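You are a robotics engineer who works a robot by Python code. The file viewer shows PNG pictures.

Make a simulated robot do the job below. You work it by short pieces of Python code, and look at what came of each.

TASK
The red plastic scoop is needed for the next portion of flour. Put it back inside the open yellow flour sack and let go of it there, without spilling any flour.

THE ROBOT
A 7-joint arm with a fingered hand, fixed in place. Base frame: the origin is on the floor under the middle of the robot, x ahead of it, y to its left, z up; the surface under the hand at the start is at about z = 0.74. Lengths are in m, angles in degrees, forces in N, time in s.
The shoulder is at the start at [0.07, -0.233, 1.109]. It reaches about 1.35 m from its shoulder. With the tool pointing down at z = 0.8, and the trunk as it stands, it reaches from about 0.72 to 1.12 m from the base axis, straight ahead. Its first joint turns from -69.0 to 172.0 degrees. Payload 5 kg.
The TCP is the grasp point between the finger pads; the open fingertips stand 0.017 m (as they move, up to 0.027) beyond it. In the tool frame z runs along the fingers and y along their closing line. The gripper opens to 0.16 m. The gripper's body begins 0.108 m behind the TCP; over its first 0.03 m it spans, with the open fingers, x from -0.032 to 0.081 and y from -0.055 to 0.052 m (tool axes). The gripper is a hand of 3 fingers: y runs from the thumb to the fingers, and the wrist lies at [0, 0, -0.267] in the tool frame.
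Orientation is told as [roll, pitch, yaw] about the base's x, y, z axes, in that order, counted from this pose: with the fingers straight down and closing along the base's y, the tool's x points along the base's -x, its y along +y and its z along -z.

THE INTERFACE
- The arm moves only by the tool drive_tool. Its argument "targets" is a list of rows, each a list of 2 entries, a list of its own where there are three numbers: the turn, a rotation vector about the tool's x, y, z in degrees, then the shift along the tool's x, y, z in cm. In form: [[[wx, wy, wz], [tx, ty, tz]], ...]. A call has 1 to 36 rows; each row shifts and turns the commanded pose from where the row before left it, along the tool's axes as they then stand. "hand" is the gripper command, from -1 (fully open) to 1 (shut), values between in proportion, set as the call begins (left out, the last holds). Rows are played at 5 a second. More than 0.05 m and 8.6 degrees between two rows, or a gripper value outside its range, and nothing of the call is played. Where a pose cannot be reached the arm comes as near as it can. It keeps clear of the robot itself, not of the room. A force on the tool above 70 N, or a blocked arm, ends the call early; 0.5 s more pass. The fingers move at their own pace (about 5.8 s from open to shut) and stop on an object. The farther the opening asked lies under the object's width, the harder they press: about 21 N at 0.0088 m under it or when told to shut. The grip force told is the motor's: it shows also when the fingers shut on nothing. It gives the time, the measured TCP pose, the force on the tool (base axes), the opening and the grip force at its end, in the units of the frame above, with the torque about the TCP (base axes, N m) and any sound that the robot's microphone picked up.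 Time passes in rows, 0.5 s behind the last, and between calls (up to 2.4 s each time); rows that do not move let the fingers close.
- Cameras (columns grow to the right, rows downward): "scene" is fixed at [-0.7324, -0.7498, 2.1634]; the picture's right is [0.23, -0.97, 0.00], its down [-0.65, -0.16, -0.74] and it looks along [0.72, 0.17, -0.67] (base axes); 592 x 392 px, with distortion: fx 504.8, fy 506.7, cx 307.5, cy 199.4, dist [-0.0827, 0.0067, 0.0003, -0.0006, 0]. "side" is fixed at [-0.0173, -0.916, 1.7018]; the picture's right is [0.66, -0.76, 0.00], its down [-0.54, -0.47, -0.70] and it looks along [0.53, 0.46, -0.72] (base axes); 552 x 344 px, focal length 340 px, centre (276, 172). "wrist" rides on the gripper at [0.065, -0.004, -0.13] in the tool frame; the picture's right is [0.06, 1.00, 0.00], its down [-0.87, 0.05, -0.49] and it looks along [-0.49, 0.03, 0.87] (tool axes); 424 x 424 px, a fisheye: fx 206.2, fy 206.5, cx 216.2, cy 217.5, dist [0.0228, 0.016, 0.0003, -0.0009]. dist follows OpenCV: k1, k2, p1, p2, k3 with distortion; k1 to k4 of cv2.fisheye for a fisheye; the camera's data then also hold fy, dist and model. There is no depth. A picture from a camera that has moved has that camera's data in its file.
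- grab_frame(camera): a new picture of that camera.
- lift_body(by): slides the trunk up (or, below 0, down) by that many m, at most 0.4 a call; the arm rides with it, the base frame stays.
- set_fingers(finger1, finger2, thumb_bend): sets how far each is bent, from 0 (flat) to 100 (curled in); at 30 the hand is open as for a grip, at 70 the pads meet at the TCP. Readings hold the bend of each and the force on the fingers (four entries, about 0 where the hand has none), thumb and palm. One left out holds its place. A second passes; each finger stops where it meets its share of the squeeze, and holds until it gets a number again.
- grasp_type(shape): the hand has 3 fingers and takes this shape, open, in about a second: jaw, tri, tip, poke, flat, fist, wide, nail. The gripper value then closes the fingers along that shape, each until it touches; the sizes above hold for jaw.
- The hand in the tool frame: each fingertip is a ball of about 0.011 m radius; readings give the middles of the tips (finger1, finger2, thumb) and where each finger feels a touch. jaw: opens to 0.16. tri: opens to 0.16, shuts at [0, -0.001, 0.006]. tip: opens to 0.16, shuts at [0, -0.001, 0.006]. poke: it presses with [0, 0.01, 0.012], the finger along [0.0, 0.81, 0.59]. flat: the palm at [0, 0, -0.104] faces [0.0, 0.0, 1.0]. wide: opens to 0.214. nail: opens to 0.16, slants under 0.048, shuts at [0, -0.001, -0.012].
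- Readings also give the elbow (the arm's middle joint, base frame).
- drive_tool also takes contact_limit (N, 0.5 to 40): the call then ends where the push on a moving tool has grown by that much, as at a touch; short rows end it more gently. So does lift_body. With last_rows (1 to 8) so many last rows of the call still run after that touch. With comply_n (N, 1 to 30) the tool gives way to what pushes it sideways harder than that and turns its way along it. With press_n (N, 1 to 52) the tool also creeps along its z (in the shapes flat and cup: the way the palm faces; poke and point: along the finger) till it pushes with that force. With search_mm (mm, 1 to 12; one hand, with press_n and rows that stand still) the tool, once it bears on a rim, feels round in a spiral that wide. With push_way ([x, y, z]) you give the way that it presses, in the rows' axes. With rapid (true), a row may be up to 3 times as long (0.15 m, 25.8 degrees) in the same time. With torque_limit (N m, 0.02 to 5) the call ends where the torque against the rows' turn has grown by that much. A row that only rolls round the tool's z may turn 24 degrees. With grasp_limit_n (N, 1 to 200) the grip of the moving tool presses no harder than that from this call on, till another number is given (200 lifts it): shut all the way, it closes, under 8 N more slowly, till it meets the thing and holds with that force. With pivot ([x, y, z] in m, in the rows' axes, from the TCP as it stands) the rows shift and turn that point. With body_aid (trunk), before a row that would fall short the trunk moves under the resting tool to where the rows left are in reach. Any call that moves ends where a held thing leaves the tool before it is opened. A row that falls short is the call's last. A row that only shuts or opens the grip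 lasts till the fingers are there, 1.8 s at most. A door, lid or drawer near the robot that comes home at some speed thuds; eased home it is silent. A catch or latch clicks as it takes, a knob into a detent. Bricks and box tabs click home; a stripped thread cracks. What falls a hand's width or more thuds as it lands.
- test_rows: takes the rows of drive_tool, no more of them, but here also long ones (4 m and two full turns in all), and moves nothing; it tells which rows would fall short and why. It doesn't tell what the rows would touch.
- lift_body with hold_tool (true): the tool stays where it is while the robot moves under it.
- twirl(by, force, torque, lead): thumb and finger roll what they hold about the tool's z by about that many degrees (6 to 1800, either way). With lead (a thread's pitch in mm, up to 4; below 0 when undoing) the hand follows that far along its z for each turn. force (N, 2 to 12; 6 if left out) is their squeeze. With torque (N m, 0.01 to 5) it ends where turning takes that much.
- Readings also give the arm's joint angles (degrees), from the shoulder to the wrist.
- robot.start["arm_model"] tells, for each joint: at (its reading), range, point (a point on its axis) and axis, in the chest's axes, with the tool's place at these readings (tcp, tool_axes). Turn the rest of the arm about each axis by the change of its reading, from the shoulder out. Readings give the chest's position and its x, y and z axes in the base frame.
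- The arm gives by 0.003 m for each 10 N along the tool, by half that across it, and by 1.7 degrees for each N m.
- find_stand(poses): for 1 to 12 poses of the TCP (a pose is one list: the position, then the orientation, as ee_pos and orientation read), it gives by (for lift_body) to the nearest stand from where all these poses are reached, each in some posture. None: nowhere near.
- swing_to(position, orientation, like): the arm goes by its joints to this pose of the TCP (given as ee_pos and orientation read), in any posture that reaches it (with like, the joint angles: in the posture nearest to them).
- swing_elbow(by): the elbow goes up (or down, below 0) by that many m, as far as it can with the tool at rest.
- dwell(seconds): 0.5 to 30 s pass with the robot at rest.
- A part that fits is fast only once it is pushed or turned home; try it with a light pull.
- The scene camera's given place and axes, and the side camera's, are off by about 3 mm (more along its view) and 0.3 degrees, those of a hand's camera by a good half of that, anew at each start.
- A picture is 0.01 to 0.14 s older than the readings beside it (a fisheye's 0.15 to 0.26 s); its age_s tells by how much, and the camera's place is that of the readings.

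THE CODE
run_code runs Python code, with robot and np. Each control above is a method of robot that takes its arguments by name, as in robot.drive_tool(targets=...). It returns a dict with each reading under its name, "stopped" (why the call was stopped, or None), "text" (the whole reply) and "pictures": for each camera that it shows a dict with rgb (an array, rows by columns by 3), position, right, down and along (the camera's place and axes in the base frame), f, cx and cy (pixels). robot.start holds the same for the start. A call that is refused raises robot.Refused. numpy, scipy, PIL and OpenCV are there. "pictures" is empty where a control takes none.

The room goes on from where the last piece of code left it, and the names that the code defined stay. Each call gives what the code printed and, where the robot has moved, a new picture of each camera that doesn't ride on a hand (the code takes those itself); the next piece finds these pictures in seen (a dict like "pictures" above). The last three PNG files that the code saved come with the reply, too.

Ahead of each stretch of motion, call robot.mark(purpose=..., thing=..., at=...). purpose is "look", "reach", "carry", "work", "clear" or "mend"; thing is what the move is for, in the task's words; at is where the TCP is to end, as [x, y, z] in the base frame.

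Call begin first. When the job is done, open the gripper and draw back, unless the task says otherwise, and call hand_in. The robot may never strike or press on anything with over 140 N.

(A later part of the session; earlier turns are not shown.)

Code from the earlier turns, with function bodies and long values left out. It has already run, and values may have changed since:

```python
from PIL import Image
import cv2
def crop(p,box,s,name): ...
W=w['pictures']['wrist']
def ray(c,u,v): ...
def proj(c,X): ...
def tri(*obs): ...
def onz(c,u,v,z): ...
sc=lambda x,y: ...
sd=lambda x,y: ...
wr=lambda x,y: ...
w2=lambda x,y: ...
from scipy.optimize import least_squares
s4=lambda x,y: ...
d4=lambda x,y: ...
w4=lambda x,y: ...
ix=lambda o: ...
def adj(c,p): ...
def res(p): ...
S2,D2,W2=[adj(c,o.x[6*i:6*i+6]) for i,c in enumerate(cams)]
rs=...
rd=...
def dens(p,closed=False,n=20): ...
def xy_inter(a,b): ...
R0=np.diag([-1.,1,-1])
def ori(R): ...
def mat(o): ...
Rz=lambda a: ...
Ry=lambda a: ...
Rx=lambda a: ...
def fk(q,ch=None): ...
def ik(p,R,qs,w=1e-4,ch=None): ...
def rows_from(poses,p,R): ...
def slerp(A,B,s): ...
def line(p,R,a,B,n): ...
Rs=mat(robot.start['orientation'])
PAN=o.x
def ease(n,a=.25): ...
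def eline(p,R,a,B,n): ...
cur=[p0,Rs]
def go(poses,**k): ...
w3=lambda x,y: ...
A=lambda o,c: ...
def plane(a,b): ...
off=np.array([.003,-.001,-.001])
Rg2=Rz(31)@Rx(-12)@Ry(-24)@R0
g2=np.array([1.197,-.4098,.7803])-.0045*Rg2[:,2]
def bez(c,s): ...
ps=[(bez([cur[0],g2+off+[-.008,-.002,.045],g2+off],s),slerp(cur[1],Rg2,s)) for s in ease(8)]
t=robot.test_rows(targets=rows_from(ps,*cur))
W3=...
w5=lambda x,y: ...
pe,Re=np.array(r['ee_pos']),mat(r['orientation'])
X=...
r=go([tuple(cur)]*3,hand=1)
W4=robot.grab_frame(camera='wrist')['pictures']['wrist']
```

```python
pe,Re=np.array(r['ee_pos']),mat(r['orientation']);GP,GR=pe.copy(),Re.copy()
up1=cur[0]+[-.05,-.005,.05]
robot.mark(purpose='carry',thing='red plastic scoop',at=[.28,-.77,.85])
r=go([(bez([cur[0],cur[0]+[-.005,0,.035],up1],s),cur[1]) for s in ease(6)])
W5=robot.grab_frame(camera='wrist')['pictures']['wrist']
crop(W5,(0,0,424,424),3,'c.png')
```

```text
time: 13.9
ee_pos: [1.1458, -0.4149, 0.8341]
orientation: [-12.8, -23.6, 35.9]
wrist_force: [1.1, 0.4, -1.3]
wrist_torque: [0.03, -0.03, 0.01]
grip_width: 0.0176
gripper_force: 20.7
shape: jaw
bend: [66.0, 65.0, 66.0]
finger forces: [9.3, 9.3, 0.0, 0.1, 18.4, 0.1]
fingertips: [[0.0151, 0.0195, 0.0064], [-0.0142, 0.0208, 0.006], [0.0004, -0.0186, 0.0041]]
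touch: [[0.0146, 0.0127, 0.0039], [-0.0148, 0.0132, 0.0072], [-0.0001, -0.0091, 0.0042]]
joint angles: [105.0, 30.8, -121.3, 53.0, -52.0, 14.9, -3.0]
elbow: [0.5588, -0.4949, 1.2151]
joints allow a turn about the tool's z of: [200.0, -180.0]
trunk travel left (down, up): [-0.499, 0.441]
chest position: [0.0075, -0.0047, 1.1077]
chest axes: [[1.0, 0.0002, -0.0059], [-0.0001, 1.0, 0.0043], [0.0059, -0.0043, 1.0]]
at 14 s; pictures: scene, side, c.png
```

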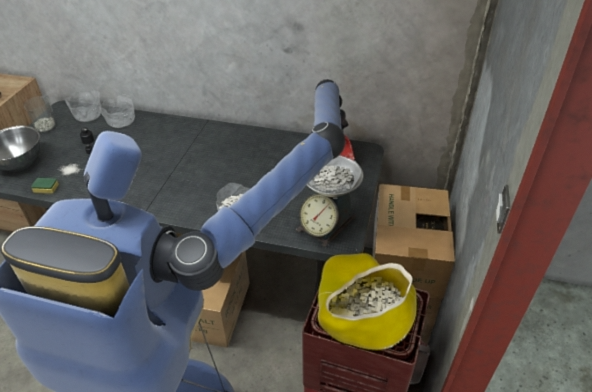

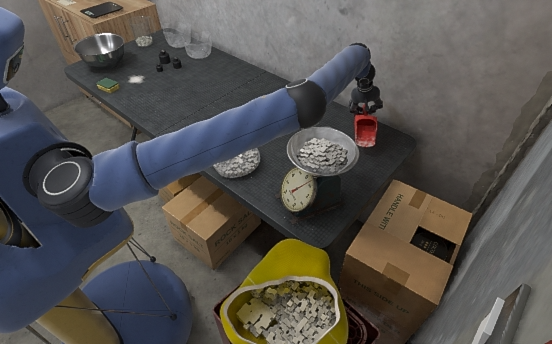

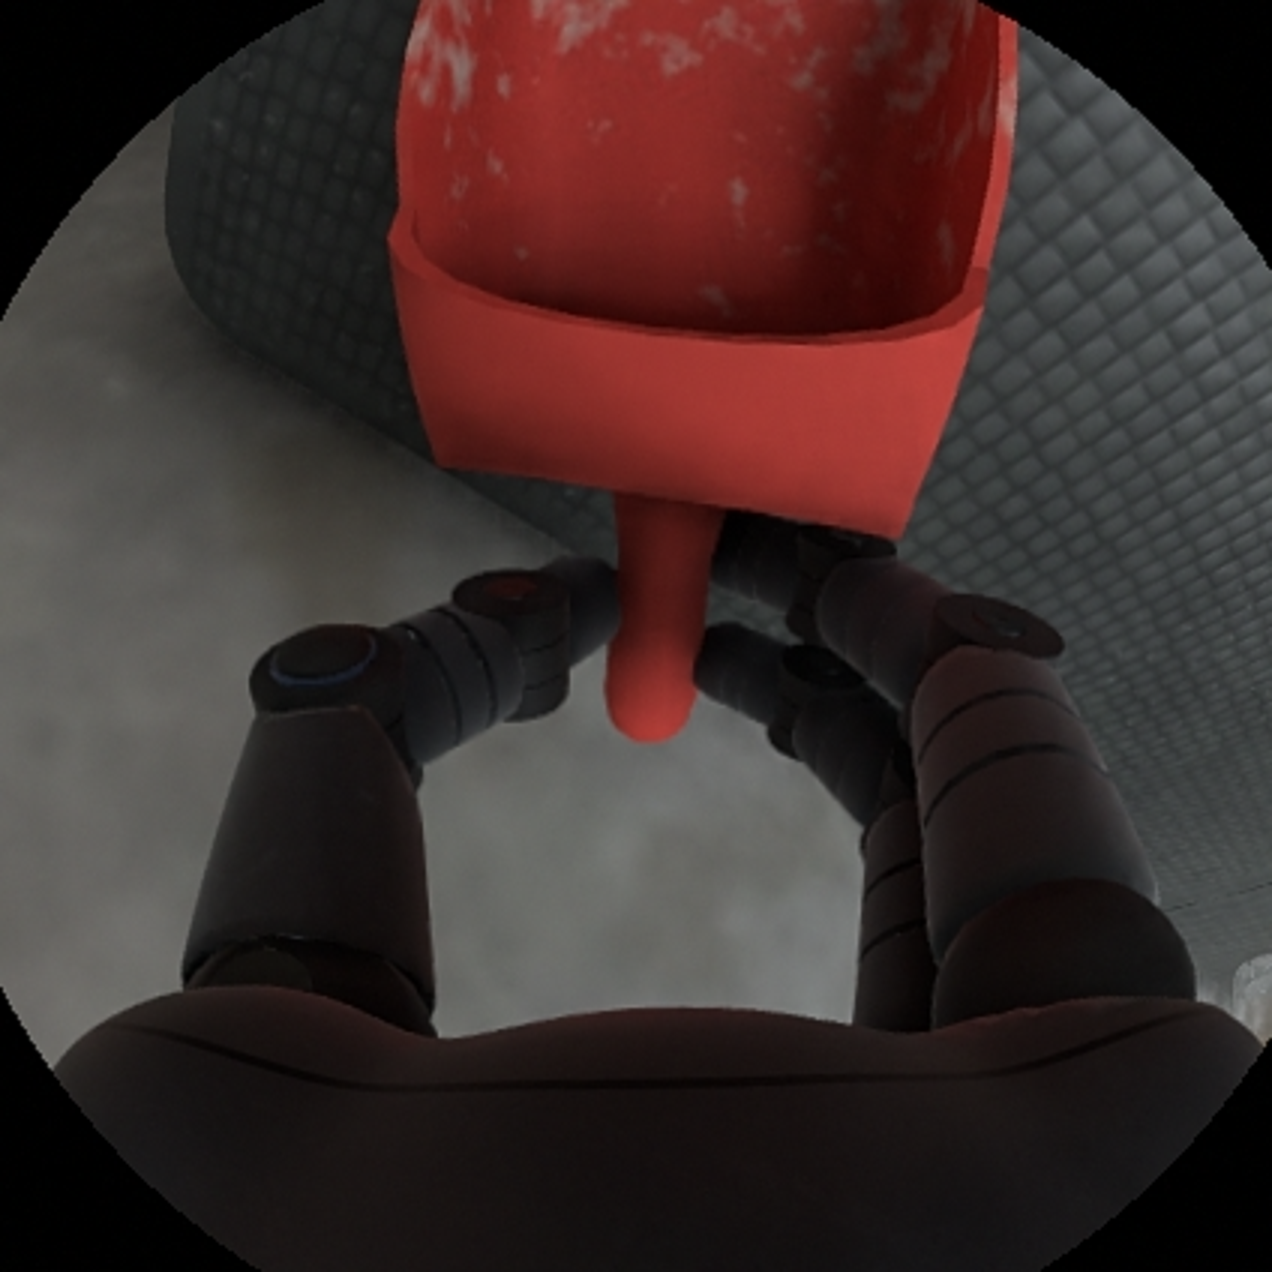

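```python
from scipy.spatial import cKDTree
from scipy.ndimage import gaussian_filter as gf
th=np.linspace(0,2*np.pi,400,endpoint=False);NH=6
Bm=np.c_[np.ones(400),np.hstack([np.c_[np.cos(k*th),np.sin(k*th)] for k in range(1,NH+1)])]
kk=np.r_[0,np.repeat(np.arange(1,NH+1),2)]
C=np.array([.24,-.71])
def rim(x):
    rr=Bm@x[:13];return np.c_[C[0]+rr*np.cos(th),C[1]+rr*np.sin(th),Bm@x[13:]]
def sdist(cv,p):
    _,i=cKDTree(cv).query(p);t=cv[(i+1)%400]-cv[i-1];t/=np.linalg.norm(t,axis=1)[:,None];d=p-cv[i];return d[:,0]*t[:,1]-d[:,1]*t[:,0]
def f(x):
    X=rim(x);return np.r_[sdist(proj(S2,X),rs),sdist(proj(D2,X),rd),x[:13]*kk**2*6,x[13:]*kk**2*12]
x0=np.zeros(26);x0[0]=.11;x0[13]=.9
o=least_squares(f,x0);RIM=rim(o.x);print(o.cost);print(RIM[::20].round(3))
xs=np.arange(.05,.45,.002);ys=np.arange(-.92,-.5,.002)
XX,YY=np.meshgrid(xs[::-1],ys[::-1],indexing='ij')
def warp(c,z):
    uv=proj(c,np.c_[XX.ravel(),YY.ravel(),np.full(XX.size,z)]).astype(np.float32).reshape(*XX.shape,2)
    return cv2.remap(c['rgb'],uv[...,0],uv[...,1],cv2.INTER_CUBIC)
zs=np.arange(.73,.9,.004);sco=[]
for z in zs:
    a,b=[gf(warp(c,z).astype(float).mean(2),s) for c,s in((S2,.5),(D2,1.3))]
    a-=gf(a,6);b-=gf(b,6);sco.append(gf(a*b,7)/np.sqrt(gf(a*a,7)*gf(b*b,7)+1e-6))
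sco=np.array(sco);Z=zs[sco.argmax(0)];M=sco.max(0)
print('      ',YY[0,45:180:12].round(2))
for i in range(30,150,12):print(round(XX[i,0],2),' '.join('%.3f'%Z[i,j] if M[i,j]>.65 else '  -  ' for j in range(45,180,12)))
im=np.hstack([warp(S2,.805),warp(D2,.805)]);Image.fromarray(im).resize((im.shape[1]*4,im.shape[0]*4),Image.BICUBIC).save('a.png')
```

```text
12.084355741053582
[[ 0.343 -0.71   0.896]
 [ 0.329 -0.681  0.884]
 [ 0.31  -0.659  0.876]
 [ 0.291 -0.64   0.865]
 [ 0.269 -0.621  0.857]
 [ 0.24  -0.6    0.858]
 [ 0.2   -0.586  0.866]
 [ 0.159 -0.599  0.878]
 [ 0.136 -0.635  0.895]
 [ 0.128 -0.674  0.913]
 [ 0.13  -0.71   0.926]
 [ 0.143 -0.741  0.935]
 [ 0.16  -0.768  0.944]
 [ 0.179 -0.794  0.95 ]
 [ 0.206 -0.815  0.948]
 [ 0.24  -0.825  0.939]
 [ 0.278 -0.827  0.934]
 [ 0.314 -0.813  0.936]
 [ 0.338 -0.781  0.935]
 [ 0.346 -0.745  0.918]]
       [-0.59 -0.61 -0.64 -0.66 -0.69 -0.71 -0.73 -0.76 -0.78 -0.81 -0.83 -0.85]
0.39   -     -     -     -     -     -     -     -     -     -     -     -  
0.36   -     -   0.866 0.882 0.890 0.894 0.898   -     -     -     -     -  
0.34   -   0.834 0.874 0.882 0.890 0.890 0.898   -     -     -     -     -  
0.32 0.822 0.854 0.870 0.874 0.878 0.790 0.790   -     -     -     -     -  
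0.29   -   0.874 0.890   -     -     -   0.786   -     -     -     -     -  
0.27   -   0.894 0.898   -     -     -     -     -     -     -     -     -  
0.24   -   0.898   -     -     -     -     -     -     -     -     -     -  
0.22 0.850 0.898   -     -     -     -     -     -     -   0.894   -     -  
0.2 0.858   -     -     -     -     -     -   0.886 0.886 0.890   -     -  
0.17   -     -     -     -     -     -     -   0.886 0.886 0.898   -     -
at 14 s; pictures: a.png
```

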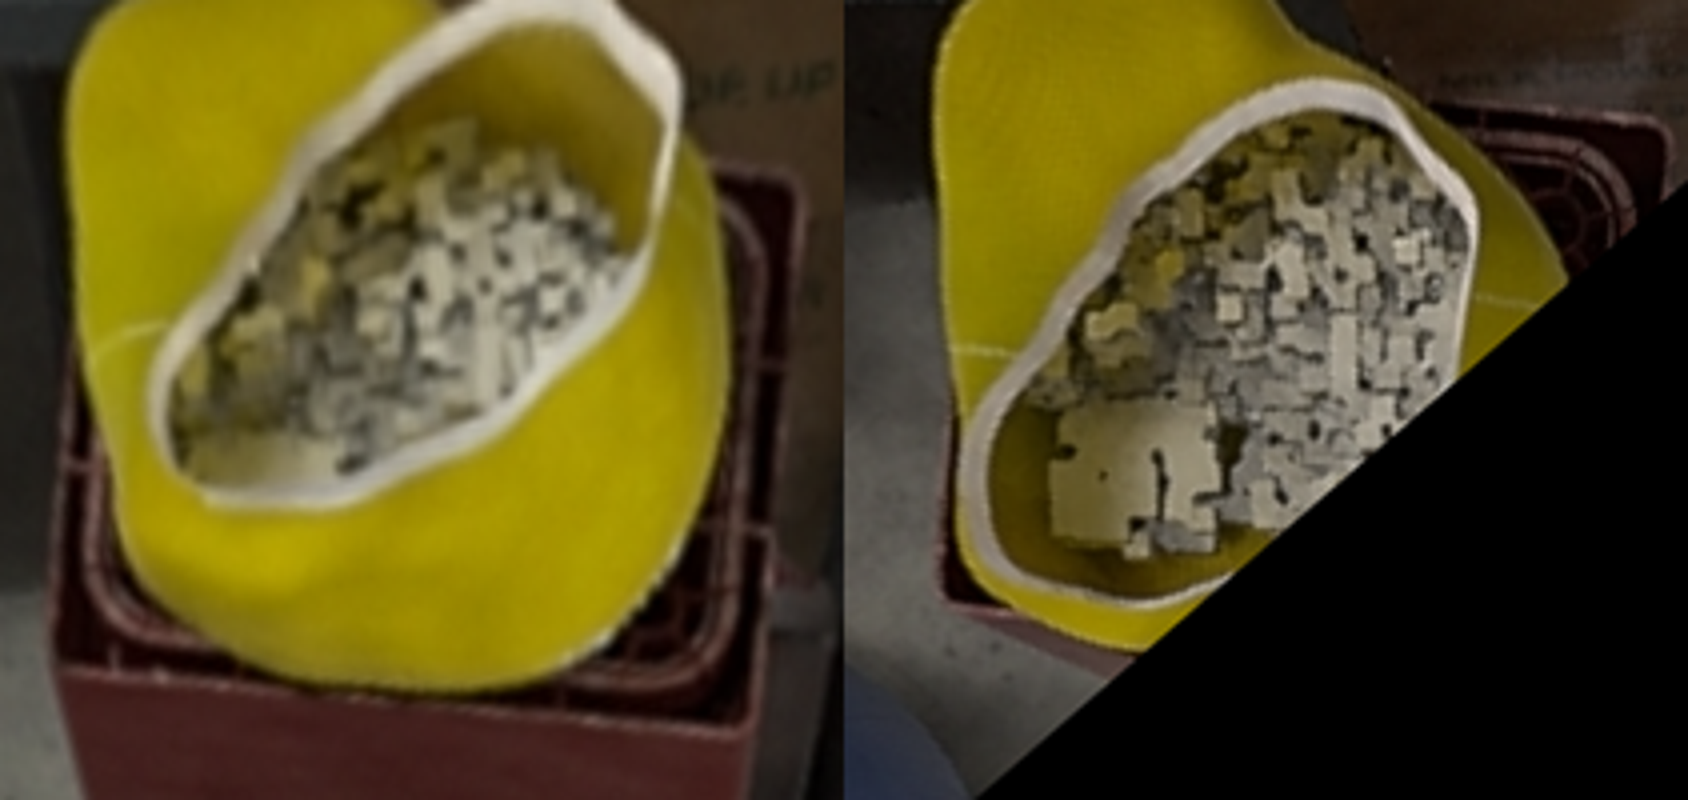

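```python
from matplotlib.path import Path as MP
```

```text
Traceback (most recent call last):
  File "code17", line 2, in <module>
    from matplotlib.path import Path as MP
ModuleNotFoundError: No module named 'matplotlib'
at 14 s; pictures: none, as the robot has not moved
```

```python
RT=Rx(-12)@Ry(-24)@R0   # tool in the scoop's frame (x toward handle end, z up)
SC=np.array([[-.188,0,-.04],[-.182,.02,-.037],[-.182,-.02,-.037],[-.169,.036,-.02],[-.169,-.036,-.02],[-.045,.044,.012],[-.045,-.044,.012],[-.045,.035,-.04],[-.045,-.035,-.04],[-.1,.043,0],[-.1,-.043,0],[.049,0,.003]])
HP=[];HR=[]
for xs_,sg in (((.016,-.016),1),((0,),-1)):
    for x in xs_:
        for y,z,rr in [(.031,.006,.011),(.043,-.01,.013),(.058,-.04,.015),(.05,-.07,.015),(.04,-.1,.018),(.04,-.13,.018)]: HP.append([x,sg*y,z]);HR.append(rr)
HP+=[[.067,0,-.125]];HR+=[.022];HP=np.array(HP);HR=np.array(HR)
cont=(RIM[:,:2]*1000).astype(np.float32)
def clear(p,yaw,tilt,full=False):
    Q=Rz(yaw)@Ry(-tilt);X=np.vstack([SC@Q.T,HP@(Q@RT).T])+p;rad=np.r_[np.zeros(len(SC)),HR];out=[]
    for x,rr in zip(X,rad):
        d=cv2.pointPolygonTest(cont,(float(x[0]*1000),float(x[1]*1000)),True)/1000
        i=np.argmin(np.linalg.norm(RIM[:,:2]-x[:2],axis=1))
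        if x[2]>RIM[i,2]: d=np.linalg.norm(RIM-x,axis=1).min()
        out.append(d-rr)
    return np.array(out) if full else min(out)
from scipy.optimize import minimize
for tilt in (0,5,10,15,20,30):
    z=.792-(SC@Ry(-tilt).T)[:,2].min()
    best=min((minimize(lambda v:-clear(np.r_[v[:2],z],v[2]*300,tilt),[.275,-.765,y0/300],method='Nelder-Mead') for y0 in(-50,-58,-66)),key=lambda o:o.fun)
    print(tilt,round(z,3),best.x[:2].round(3),round(best.x[2]*300,1),-round(best.fun,4),clear(np.r_[best.x[:2],z],best.x[2]*300,tilt,True).round(3))
crop(seen['side'],(320,50,420,160),9,'b.png')
pe,Re=np.array(r['ee_pos']),mat(r['orientation'])
im=np.array(Image.open('b.png'))
for x in (proj(D2,np.vstack([SC@RT@Re.T,HP@Re.T])+pe)+.5-[320,50])*9: cv2.circle(im,tuple(int(a) for a in x),4,(0,255,0),-1)
Image.fromarray(im).save('b.png')
```

```text
0 0.832 [ 0.262 -0.77 ] -61.4 0.0125 [0.013 0.015 0.013 0.016 0.014 0.056 0.044 0.065 0.053 0.042 0.047 0.013
 0.054 0.043 0.024 0.025 0.031 0.047 0.03  0.024 0.013 0.02  0.029 0.046
 0.025 0.021 0.018 0.035 0.05  0.057 0.064]
5 0.848 [ 0.261 -0.768] -62.1 0.0147 [0.015 0.016 0.015 0.015 0.015 0.056 0.045 0.065 0.053 0.04  0.047 0.015
 0.054 0.043 0.024 0.025 0.038 0.056 0.032 0.026 0.015 0.022 0.039 0.061
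 0.027 0.024 0.021 0.037 0.051 0.062 0.065]
10 0.864 [ 0.26  -0.767] -62.4 0.0166 [0.019 0.019 0.018 0.017 0.017 0.055 0.045 0.066 0.053 0.04  0.047 0.017
 0.054 0.044 0.024 0.029 0.045 0.065 0.033 0.027 0.017 0.029 0.051 0.075
 0.028 0.025 0.022 0.037 0.052 0.067 0.066]
15 0.879 [ 0.258 -0.766] -62.8 0.0189 [0.024 0.024 0.023 0.019 0.019 0.056 0.044 0.068 0.052 0.041 0.047 0.019
 0.055 0.045 0.025 0.035 0.054 0.074 0.034 0.029 0.019 0.038 0.064 0.087
 0.028 0.026 0.022 0.037 0.055 0.073 0.065]
20 0.894 [ 0.26  -0.764] -61.4 0.0224 [0.032 0.03  0.028 0.022 0.022 0.055 0.046 0.066 0.053 0.041 0.048 0.022
 0.053 0.043 0.025 0.041 0.061 0.082 0.034 0.029 0.022 0.048 0.075 0.096
 0.031 0.029 0.024 0.04  0.06  0.08  0.063]
30 0.921 [ 0.265 -0.757] -57.1 0.03 [0.047 0.042 0.039 0.03  0.03  0.057 0.05  0.06  0.057 0.041 0.05  0.035
 0.048 0.039 0.034 0.054 0.074 0.096 0.033 0.03  0.041 0.071 0.093 0.113
 0.037 0.036 0.03  0.049 0.07  0.088 0.058]
at 14 s; pictures: b.png
```

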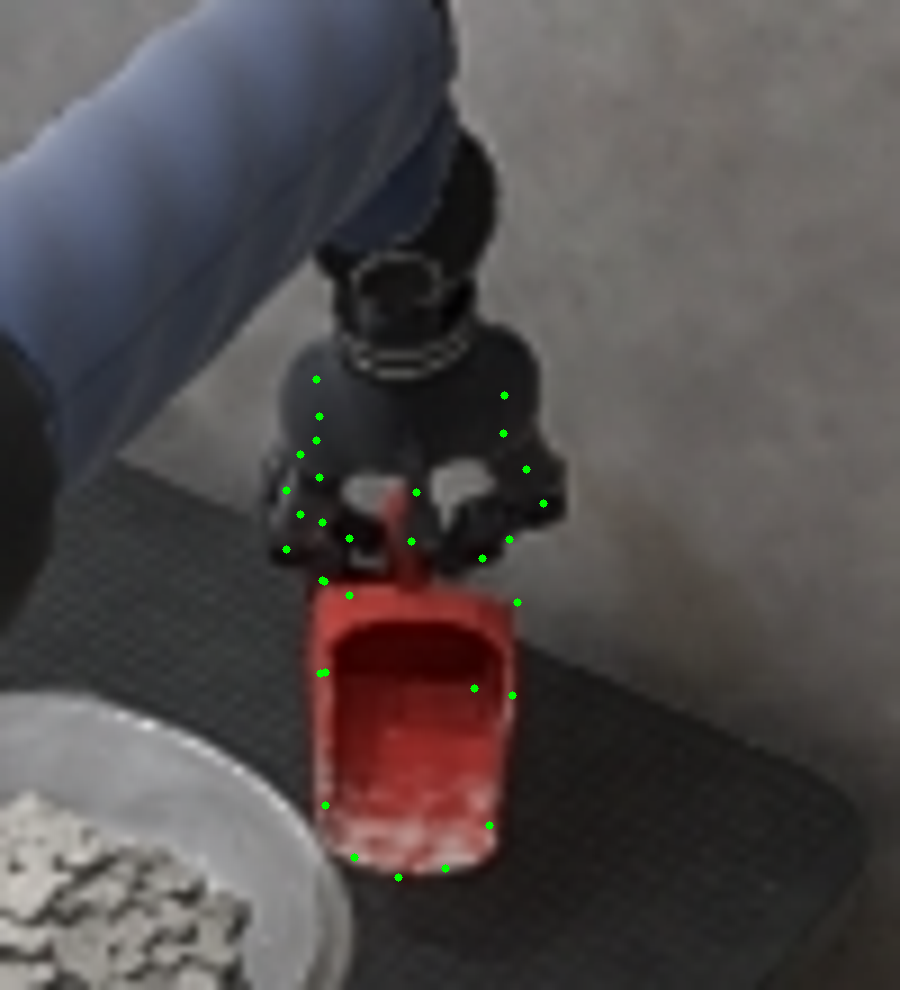

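```python
def RS_(yaw,tilt): return Rz(yaw)@Ry(-tilt)@RT
hov=np.array([.265,-.765,1.04])
def carry(p,R,n=34):
    return [(bez([p,[.88,-.66,1.2],[.36,-.80,1.15],hov],s),RS_(31+(-63-31)*s,18*s**2)) for s in ease(n,.2)]
for up in (.35,.4):
    dz=np.array([0,0,up])
    ps=carry(cur[0]+dz,cur[1])+[(np.array([.263,-.766,.91]),RS_(-63,18)),(np.array([.263,-.769,.835]),RS_(-63,2))]
    rows=rows_from([(a-dz,B) for a,B in ps],*cur)
    print(np.linalg.norm(np.array(rows)[:-2],axis=2).max(0),robot.test_rows(targets=rows)['text'])
    print('pan clearance',min(np.min(np.hypot(np.maximum(0,np.linalg.norm((X:=SC@RT@B.T+a)[:,:2]-PAN[:2],axis=1)-PAN[3]),X[:,2]-PAN[2])) for a,B in ps))
    q=np.array(r['joint angles'])
    for i,(a,B) in enumerate(ps):
        q,e=ik(a-dz,B,q)
        if i%5==3 or i>33:print(i,q.round(),round(e,4),(fk(q)[2][3]+dz).round(2))
```

```text
[3.63321367 4.40437965] every row is in reach
fingertips at the last pose, as now bent (base frame): [[0.272, -0.75, 0.469], [0.288, -0.772, 0.482], [0.246, -0.777, 0.485]]
pan clearance 0.1451060447289631
3 [ 106.   35. -121.   59.  -53.   11.    0.] 0.0 [ 0.53 -0.53  1.57]
8 [ 113.   54. -122.   85.  -58.   -4.   16.] 0.0 [ 0.4  -0.67  1.58]
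13 [ 121.   75. -123.  107.  -69.  -18.   32.] 0.0 [ 0.23 -0.77  1.53]
18 [ 123.   96. -119.  123.  -84.  -31.   46.] 0.0001 [ 0.06 -0.79  1.43]
23 [ 100.  111. -103.  134.  -84.  -41.   60.] 0.0 [-0.09 -0.77  1.42]
28 [  90.  115. -107.  138.  -84.  -54.   81.] 0.0001 [-0.13 -0.76  1.45]
33 [  70.  109. -100.  139.  -84.  -58.  101.] 0.0001 [-0.07 -0.78  1.5 ]
34 [  61.  101. -112.  129.  -55.  -68.   87.] 0.0006 [-0.   -0.79  1.48]
35 [  61.  100. -113.  121.  -46.  -47.   75.] 0.0001 [ 0.01 -0.79  1.47]
[3.63321367 4.42798916] every row is in reach
fingertips at the last pose, as now bent (base frame): [[0.272, -0.75, 0.419], [0.287, -0.772, 0.432], [0.246, -0.777, 0.435]]
pan clearance 0.1522425060959328
3 [ 106.   36. -121.   59.  -52.   11.    0.] 0.0 [ 0.53 -0.53  1.62]
8 [ 111.   54. -122.   85.  -57.   -5.   16.] 0.0 [ 0.41 -0.67  1.62]
13 [ 117.   75. -124.  107.  -65.  -20.   31.] 0.0 [ 0.24 -0.77  1.57]
18 [ 120.   96. -122.  122.  -77.  -34.   44.] 0.0 [ 0.05 -0.79  1.47]
23 [ 116.  114. -120.  132.  -84.  -47.   55.] 0.0 [-0.1  -0.76  1.4 ]
28 [ 108.  119. -124.  135.  -84.  -60.   74.] 0.0001 [-0.16 -0.74  1.41]
33 [  93.  110. -123.  135.  -84.  -64.   95.] 0.0001 [-0.09 -0.77  1.48]
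34 [  80.  100. -135.  125.  -43.  -70.   77.] 0.0009 [-0.   -0.79  1.49]
35 [  80.   97. -136.  116.  -41.  -49.   72.] 0.0001 [ 0.03 -0.79  1.49]
at 14 s; pictures: scene, side
```

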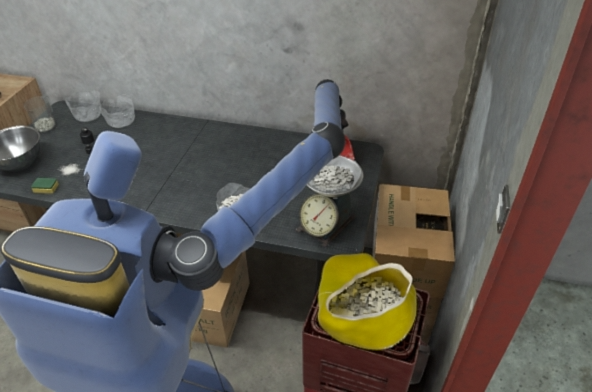

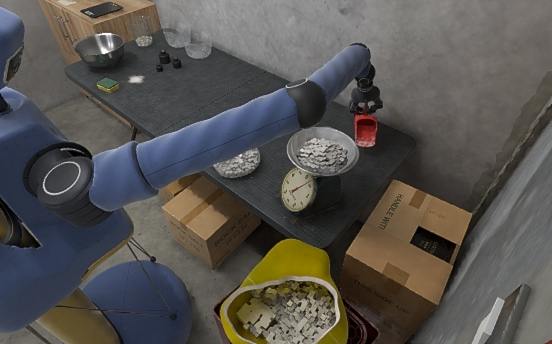

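```python
print('elbow extreme in scene',proj(S2,[[0,-.88,1.48],[-.15,-.85,1.42],[.2,-.86,1.55]]))
r=robot.lift_body(by=.38);print(r['text'])
cur[0]=cur[0]+[0,0,.38]
print(cur[0])
ps=carry(*cur)
print(robot.test_rows(targets=rows_from(ps+[(np.array([.263,-.766,.91]),RS_(-63,18)),(np.array([.263,-.769,.835]),RS_(-63,2))],*cur))['text'])
W5=robot.grab_frame(camera='wrist')['pictures']['wrist']
crop(W5,(0,0,424,424),2,'c.png')
```

```text
elbow extreme in scene [[463.47226815 222.42187192]
 [438.44869519 300.84155813]
 [461.49643257 132.43522656]]
time: 15.4
ee_pos: [1.1479, -0.4165, 0.8863]
orientation: [-12.6, -23.4, 35.9]
wrist_force: [-0.9, 0.2, -0.3]
wrist_torque: [-0.04, 0.0, -0.02]
grip_width: 0.0038
gripper_force: 0.0
shape: jaw
bend: [70.0, 70.0, 68.0]
finger forces: [0.0, 0.0, 0.0, 0.0, 0.0, 0.0]
fingertips: [[0.015, 0.0107, 0.0061], [-0.0153, 0.0115, 0.0061], [0.0003, -0.0138, 0.004]]
joint angles: [105.3, 30.7, -121.8, 53.2, -51.8, 15.2, -2.8]
elbow: [0.5566, -0.4926, 1.2728]
trunk travel left (down, up): [-0.55, 0.39]
chest position: [0.0085, -0.0061, 1.1594]
chest axes: [[1.0, 0.0001, -0.007], [-0.0001, 1.0, 0.0049], [0.007, -0.0049, 1.0]]
stopped: the held thing left the tool; the commanded pose is now the measured one
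[ 1.1479909  -0.41601005  1.21332112]
every row is in reach
fingertips at the last pose, as now bent (base frame): [[0.257, -0.753, 0.498], [0.272, -0.775, 0.512], [0.254, -0.768, 0.51]]
at 16 s; pictures: scene, side, c.png
```

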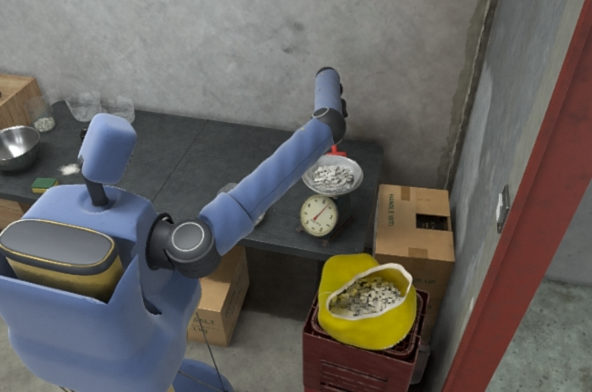

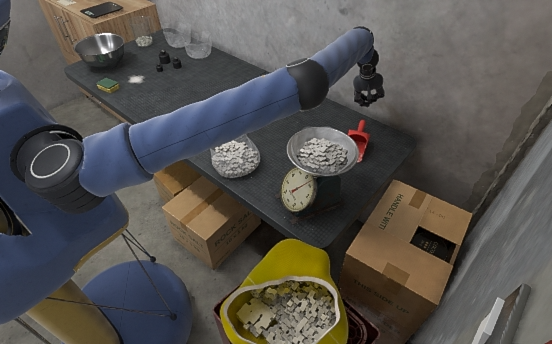

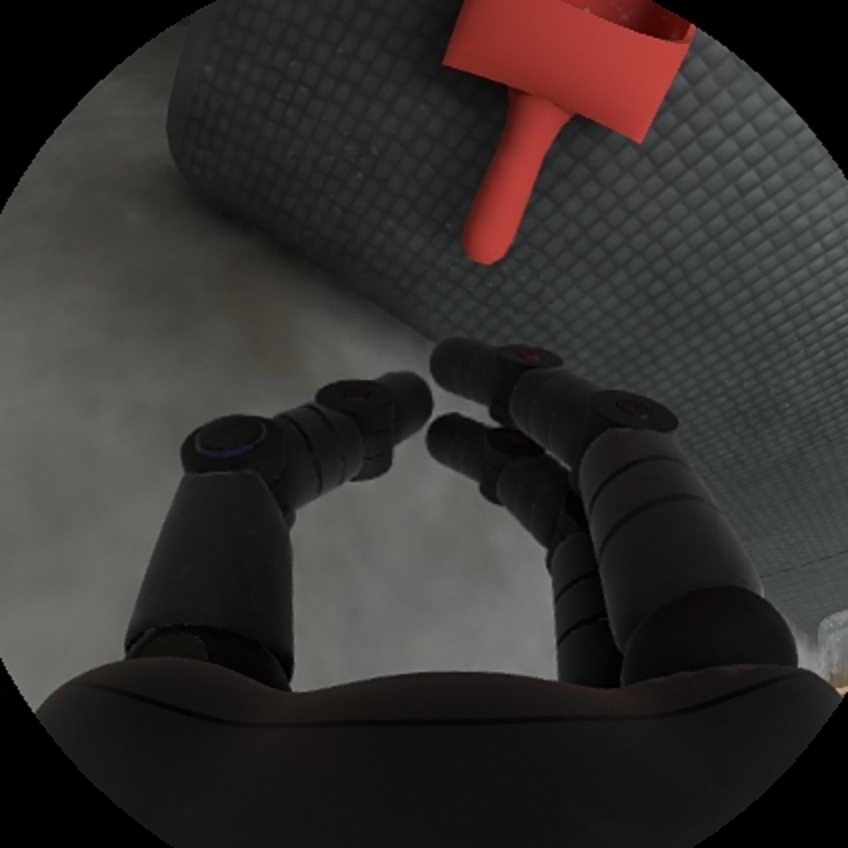

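```python
cur[:]=[np.array(r['ee_pos']),mat(r['orientation'])]
W6=robot.grab_frame(camera='wrist')['pictures']['wrist']
crop(W6,(0,0,424,300),3,'c.png')
D6=robot.grab_frame(camera='side')['pictures']['side'];S6=robot.grab_frame(camera='scene')['pictures']['scene']
crop(D6,(300,90,400,180),10,'b.png');crop(S6,(290,115,390,205),10,'a.png')
```

```text
at 16 s; pictures: c.png, b.png, a.png
```

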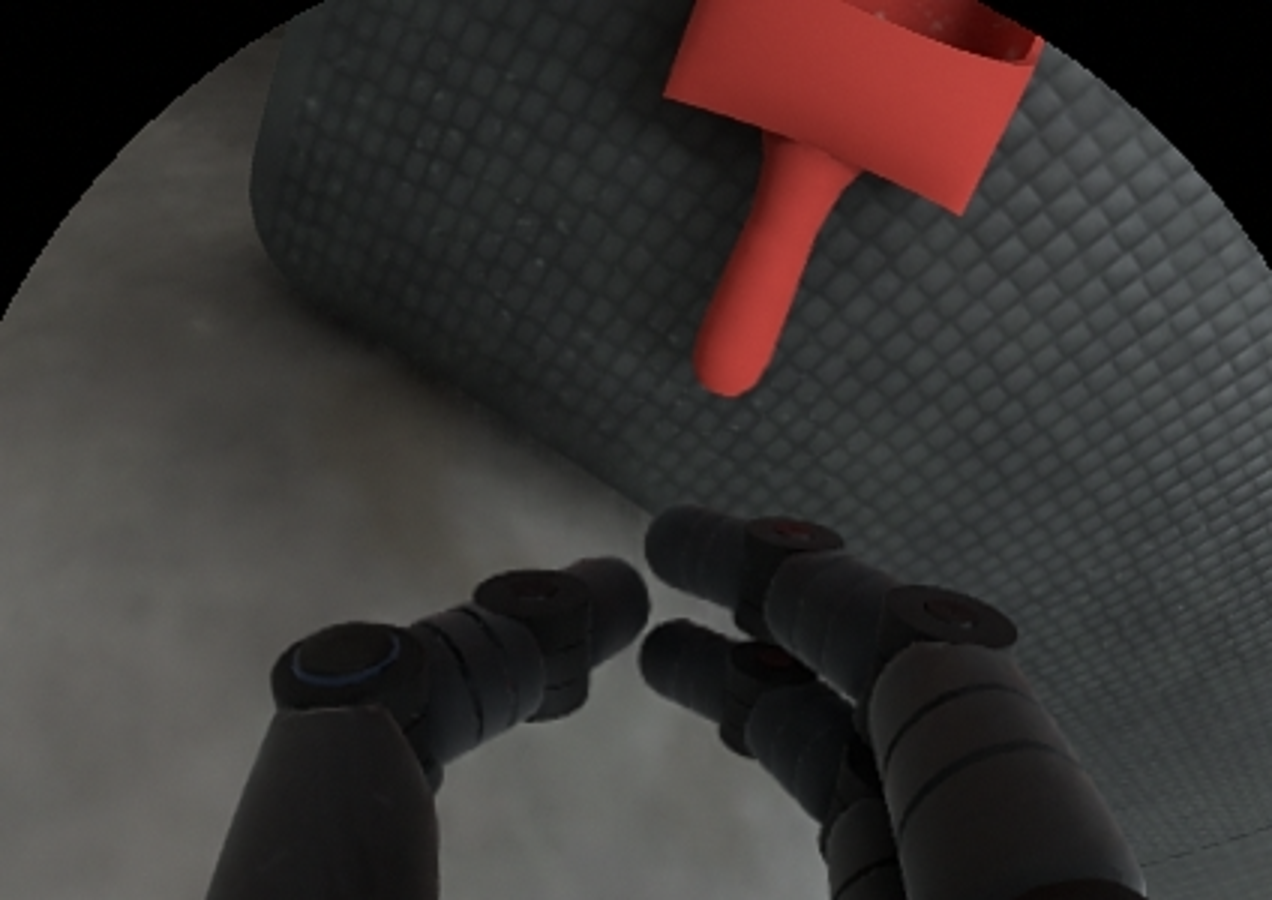

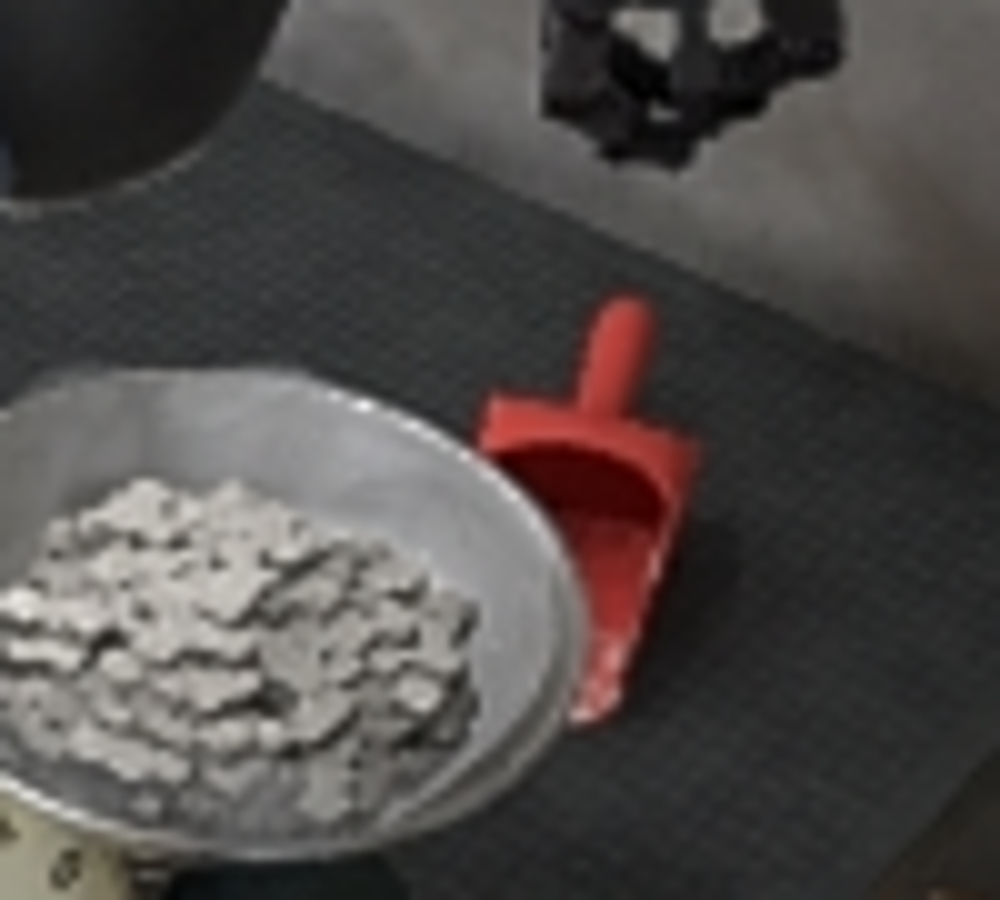

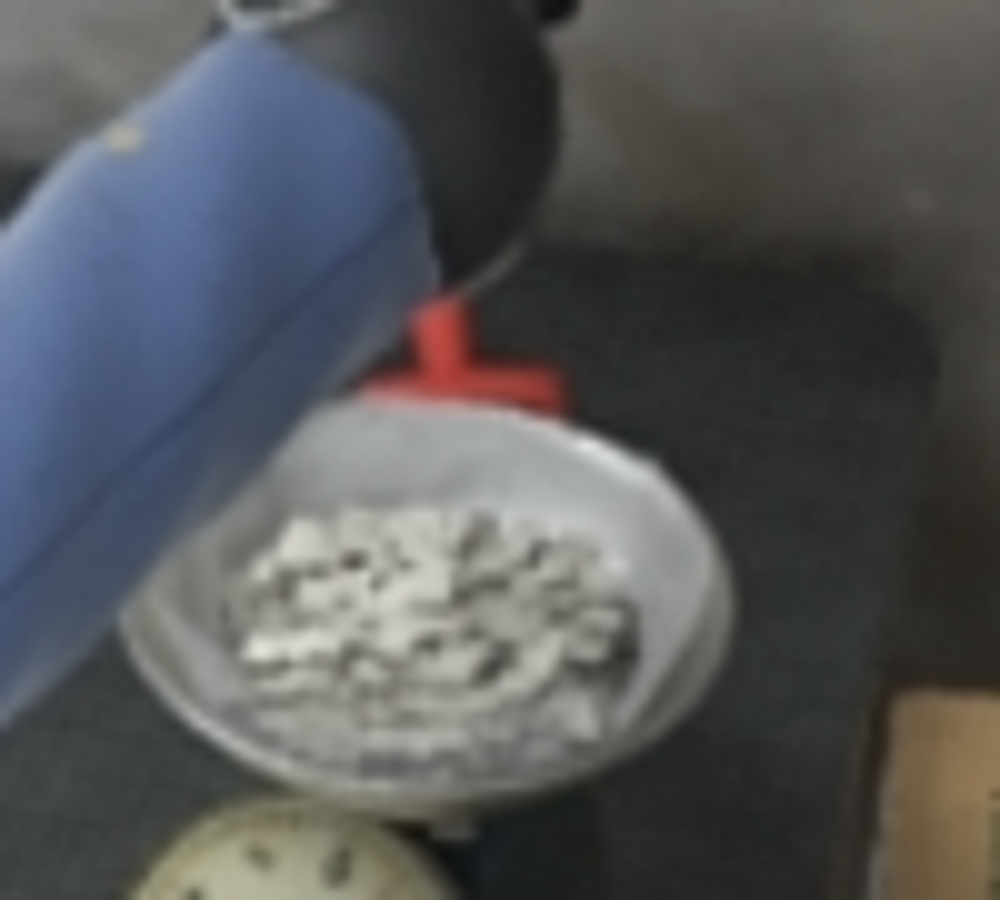

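```python
w6=lambda x,y:(W6,x/3-.5,y/3-.5)
d6=lambda x,y:(D2,300+x/10-.5,90+y/10-.5)
N={}
for n,o in dict(end=(w6(734,358),d6(625,322)),c1=(w6(963,216),d6(492,396)),c2=(w6(664,96),d6(700,443),A(sc(560,370),S2))).items():
    N[n]=tri(*o)[0];print(n,tri(*o))
print('hood front corner',onz(*w6(1034,64),N['c1'][2]),'lip corner',onz(*d6(620,690),.76))
d=N['c1']-N['c2'];print(np.linalg.norm(d),np.degrees(np.arctan2(d[1],d[0]))-90)
B0=(N['c1']+N['c2'])/2;d=N['end']-B0;print(B0,np.linalg.norm(d),np.degrees(np.arctan2(d[1],d[0])))
# shape of the side wall in the earlier pose
Bq=np.array([1.158,-.4326,.74]);Q=Rz(31.5)
for nm,o in dict(hoodR=(w3(791,325),w5(972,272)),hoodL=(w3(510,305),w5(389,232))).items():print(nm,[(Q.T@(onz(*x,.792)-Bq)).round(4) for x in o])
def onside(o,yy):
    a,d=ray(*o);a=Q.T@(a-Bq);d=Q.T@d;return (a+d*(yy-a[1])/d[1]).round(4)
for p in [(395,560),(435,485),(305,465),(265,385),(240,320),(205,235),(215,210),(330,365)]:print(p,onside(A(w2(*p),W2),.042))
```

```text
end (array([ 1.1208, -0.4223,  0.7961]), [0.0022, 0.0022])
c1 (array([ 1.0422, -0.4048,  0.7929]), [0.002, 0.002])
c2 (array([ 1.0702, -0.4871,  0.7952]), [0.0003, 0.0007, 0.0005])
hood front corner [ 1.0001 -0.4243  0.7929] lip corner [ 0.9545 -0.5249  0.76  ]
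0.08696309562107364 18.7892652418098
[ 1.0562  -0.44595  0.79405] 0.0688235788084287 20.107631430339204
hoodR [array([-0.0496,  0.0407,  0.052 ]), array([-0.0488,  0.0398,  0.052 ])]
hoodL [array([-0.0445, -0.0428,  0.052 ]), array([-0.0449, -0.0412,  0.052 ])]
(395, 560) [0.0014 0.042  0.0534]
(435, 485) [0.0009 0.042  0.009 ]
(305, 465) [-0.0457  0.042   0.0572]
(265, 385) [-0.0737  0.042   0.0467]
(240, 320) [-0.0946  0.042   0.0355]
(205, 235) [-0.1231  0.042   0.022 ]
(215, 210) [-0.1263  0.042   0.0092]
(330, 365) [-0.0585  0.042   0.0122]
at 16 s; pictures: none, as the robot has not moved
```

```python
WT=dict(W);WT['position']=np.array([.065,-.004,-.13])
for k in('right','down','along'):WT[k]=Rs.T@W[k]
def onx(x,y,xx,s=3):
    a,d=ray(WT,x/s-.5,y/s-.5);return (a+d*(xx-a[0])/d[0]).round(4)
print('0.068 thumb PIP',onx(232,674,.013),onx(162,700,.010),'DIP',onx(402,590,.012),onx(346,600,.012))
print('0.068 f1 PIP',onx(1072,642,.027),onx(1139,668,.027),'DIP',onx(938,555,.026))
print('0.16 thumb PIP',onx(155,450,.013,2),onx(109,475,.010,2),'f1',onx(735,437,.027,2),onx(776,455,.027,2))
print('0.018 thumb PIP',onx(323,657,.013),onx(250,688,.010),'f1',onx(996,622,.027),onx(1063,645,.027))
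# outer silhouette of the sack on its near side, from the scene view
sil=np.array([(170,490),(200,560),(270,625),(380,672),(500,690),(600,680),(680,620),(735,530),(760,420),(750,330)],float)/6-.5+[290,235]
for z in(.77,.80,.83):print(z,[onz(S2,*p,z)[:2].round(3).tolist() for p in sil])
```

```text
0.068 thumb PIP [ 0.013  -0.0724 -0.0526] [ 0.01   -0.086  -0.0582] DIP [ 0.012  -0.0539 -0.0142] [ 0.012  -0.0646 -0.0201]
0.068 f1 PIP [ 0.027   0.0701 -0.0509] [ 0.027   0.0802 -0.0587] DIP [ 0.026   0.0617 -0.0102]
0.16 thumb PIP [ 0.013  -0.0721 -0.0529] [ 0.01   -0.0829 -0.0616] f1 [ 0.027   0.0741 -0.0551] [ 0.027   0.0826 -0.0631]
0.018 thumb PIP [ 0.013  -0.0575 -0.0451] [ 0.01   -0.0698 -0.052 ] f1 [ 0.027   0.0568 -0.0455] [ 0.027   0.067  -0.0523]
0.77 [[0.207, -0.555], [0.167, -0.58], [0.137, -0.625], [0.122, -0.686], [0.126, -0.749], [0.144, -0.798], [0.189, -0.836], [0.252, -0.859], [0.328, -0.866], [0.389, -0.855]]
0.8 [[0.187, -0.559], [0.148, -0.584], [0.118, -0.628], [0.104, -0.688], [0.108, -0.749], [0.125, -0.797], [0.169, -0.834], [0.231, -0.856], [0.305, -0.863], [0.365, -0.853]]
0.83 [[0.167, -0.563], [0.129, -0.588], [0.099, -0.63], [0.086, -0.689], [0.089, -0.749], [0.106, -0.796], [0.149, -0.832], [0.209, -0.854], [0.282, -0.861], [0.341, -0.85]]
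at 16 s; pictures: none, as the robot has not moved
```

```python
YAW=19.3
gb=np.r_[B0[:2],.74]+Rz(YAW)@[-.036,0,.040]
print(gb)
for pit in (0,10):
  RT=Ry(-pit)@R0
  for up in (.3,.35):
    dz=np.array([0,0,up]);hov=np.array([.24,-.70,1.03])
    ps=[(gb+[0,0,.07],RS_(YAW,0)),(gb,RS_(YAW,0))]
    ps+=[(bez([gb+dz+[0,0,.03],[.82,-.66,1.13],[.36,-.76,1.13],hov],s)-dz,RS_(YAW+(-63-YAW)*s,15*s**2)) for s in ease(30,.2)]
    ps+=[(np.array([.235,-.7,.87])-dz,RS_(-63,15)),(np.array([.235,-.7,.82])-dz,RS_(-63,2))]
    print(pit,up,robot.test_rows(targets=rows_from(ps,*cur))['text'].split('\n')[0])
```

```text
[ 1.02222317 -0.45784852  0.78      ]
0 0.3 would fall short: row 18, 19, 20, 21, 22, 23, 24, 25, 26, 27, 28, 29, 30, 31, 32, 33, 34 (row 18: joint 3, 5 at its end (1 is at the shoulder); short by 0.011 m and 1.0 degrees; another posture of the arm reaches the last pose; with body_aid the robot looks for a place from which the rows are in reach)
0 0.35 every row is in reach
10 0.3 every row is in reach
10 0.35 every row is in reach
at 16 s; pictures: scene, side
```

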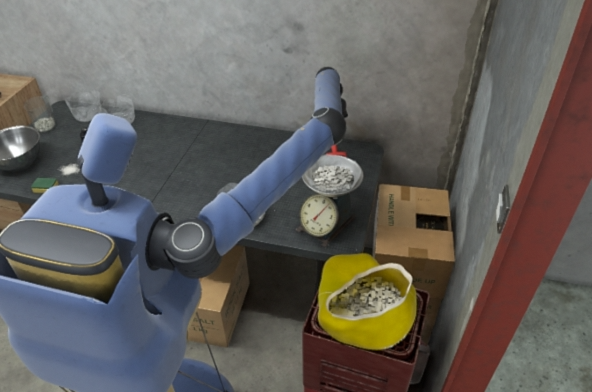

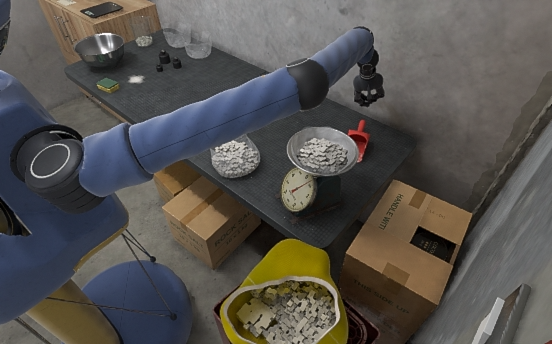

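```python
RT=Ry(-8)@R0
Rb=RS_(YAW,0)
robot.mark(purpose='mend',thing='red plastic scoop',at=gb.tolist())
h=gb-.06*Rb[:,2]
r=go([(bez([cur[0],h+[.01,0,.045],h],s),slerp(cur[1],Rb,s)) for s in ease(19)],hand=-.5)
W7=robot.grab_frame(camera='wrist')['pictures']['wrist']
crop(W7,(0,0,424,424),3,'c.png')
print((proj(W7,[N['c1'],N['c2'],N['end']])+.5)*3)
```

```text
time: 20.3
ee_pos: [1.0133, -0.4601, 0.8432]
orientation: [0.0, -8.2, 19.1]
wrist_force: [0.0, -0.6, -0.6]
wrist_torque: [0.0, 0.0, 0.04]
grip_width: 0.1194
gripper_force: 0.1
shape: jaw
bend: [40.0, 40.0, 41.0]
finger forces: [0.1, 0.0, 0.0, 0.0, 0.0, 0.1]
fingertips: [[0.0145, 0.0701, 0.0068], [-0.0152, 0.0714, 0.0059], [-0.0002, -0.0722, 0.0052]]
joint angles: [106.1, 35.2, -122.3, 59.0, -68.0, 21.7, 6.8]
elbow: [0.5331, -0.5279, 1.2715]
joints allow a turn about the tool's z of: [170.0, -190.0]
trunk travel left (down, up): [-0.55, 0.39]
chest position: [0.0065, -0.0058, 1.1597]
chest axes: [[1.0, 0.0, -0.0055], [0.0, 1.0, 0.0046], [0.0055, -0.0046, 1.0]]
[[761.40906414 659.48901102]
 [510.26428978 648.85744759]
 [631.77026578 789.44957853]]
at 20 s; pictures: scene, side, c.png
```

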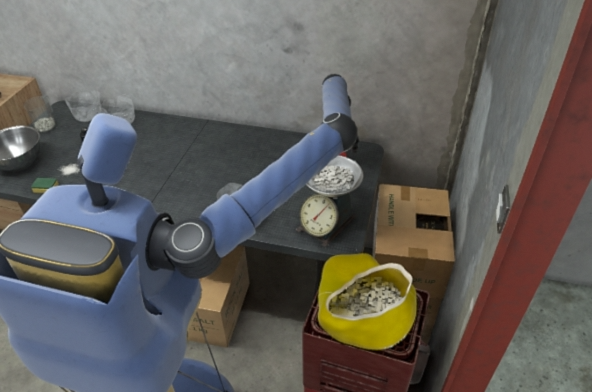

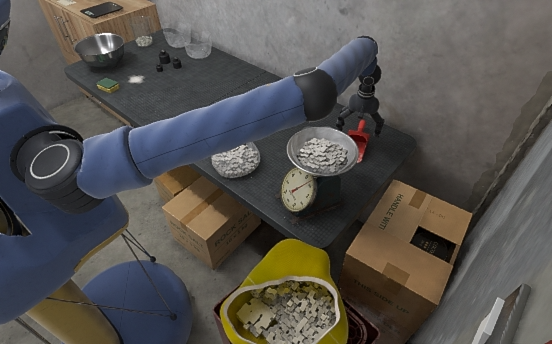

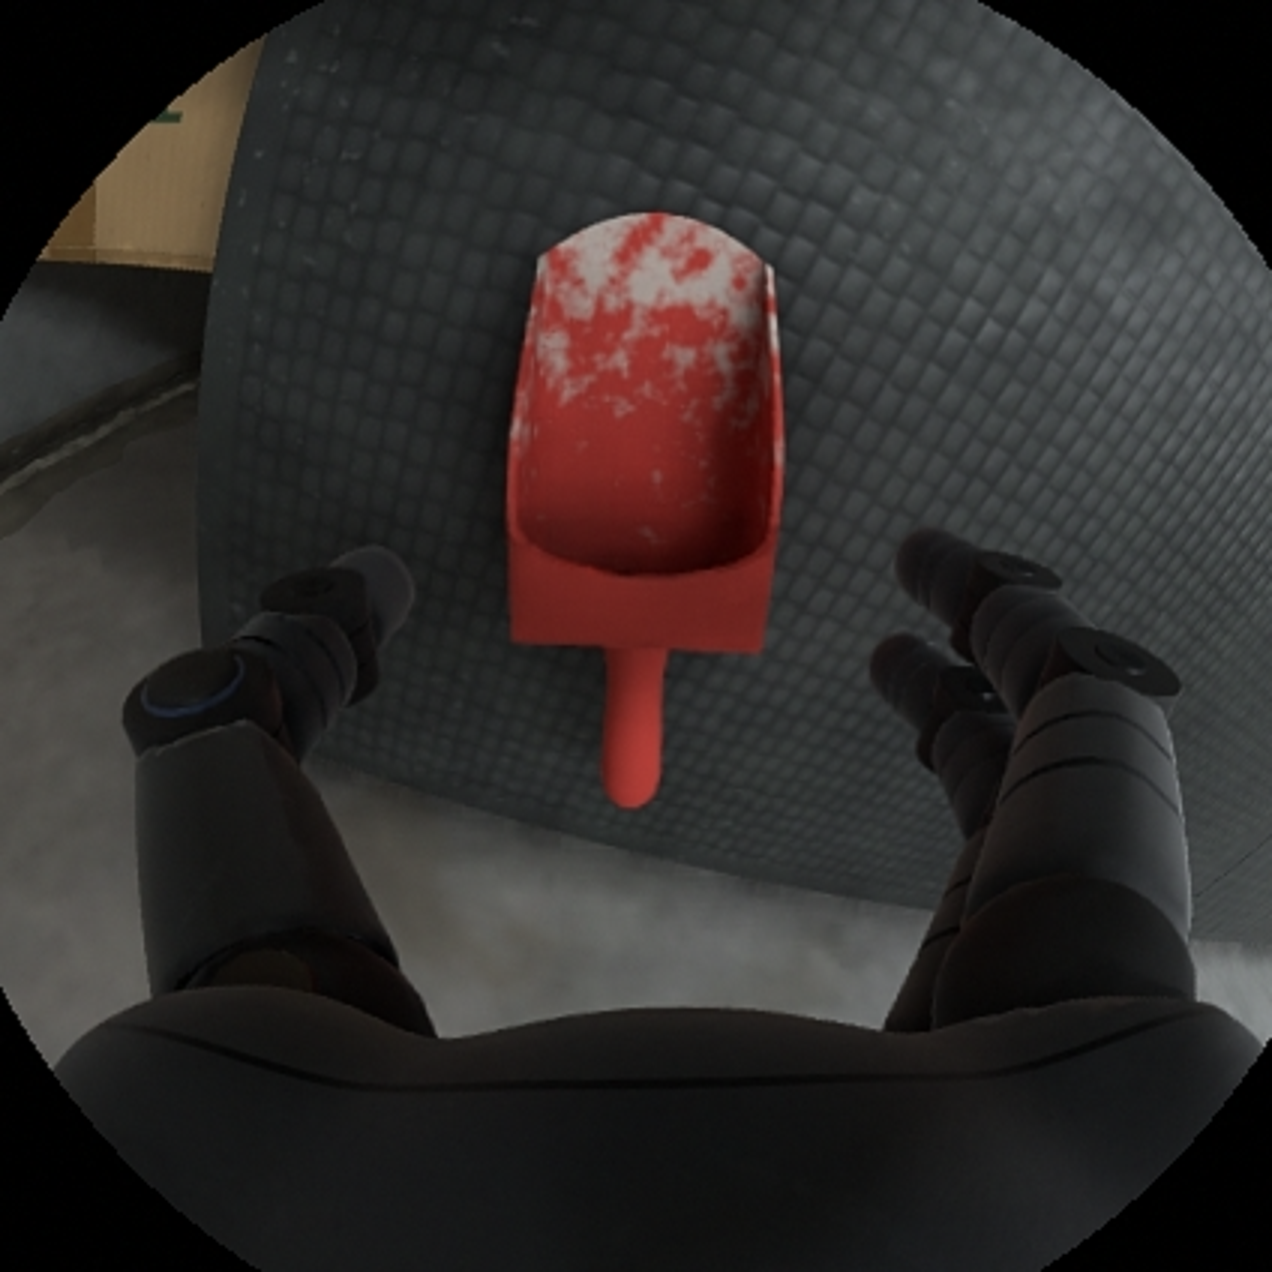

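```python
w7=lambda x,y:(W7,x/3-.5,y/3-.5)
for n,o in dict(end=(w7(631,781),w6(734,358),d6(625,322)),c1=(w7(762,653),w6(963,216),d6(492,396)),c2=(w7(511,640),w6(664,96),d6(700,443))).items():
    print(n,tri(*o),tri(*o[:2]),tri(o[0],o[2]))
print('lip',onz(*w7(657,212),.744),onz(*w7(538,262),.76),onz(*w7(774,270),.76),tri(w7(538,262),d6(620,690)))
print(cur[0],r['ee_pos'],W7['position']-cur[1]@[.065,-.004,-.13])
```

```text
end (array([ 1.1217, -0.4221,  0.7934]), [0.002, 0.0021, 0.0029]) (array([ 1.125 , -0.4221,  0.788 ]), [0.0007, 0.0007]) (array([ 1.087 , -0.4348,  0.8224]), [0.0001, 0.0001])
c1 (array([ 1.0418, -0.4048,  0.792 ]), [0.0014, 0.0019, 0.0023]) (array([ 1.0424, -0.4048,  0.7886]), [0.0009, 0.0009]) (array([ 1.0373, -0.4065,  0.7969]), [0.0013, 0.0013])
c2 (array([ 1.0696, -0.4872,  0.7941]), [0.0019, 0.001, 0.0013]) (array([ 1.0713, -0.488 ,  0.7891]), [0.0002, 0.0002]) (array([ 1.0637, -0.4883,  0.7996]), [0.0007, 0.0007])
lip [ 0.9254 -0.4935  0.744 ] [ 0.9533 -0.5211  0.76  ] [ 0.9278 -0.4538  0.76  ] (array([ 0.9544, -0.5229,  0.7588]), [0.0019, 0.0019])
[ 1.01434206 -0.46060844  0.83941608] [1.0133, -0.4601, 0.8432] [ 1.0115037 -0.4585706  0.8417114]
at 20 s; pictures: none, as the robot has not moved
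```

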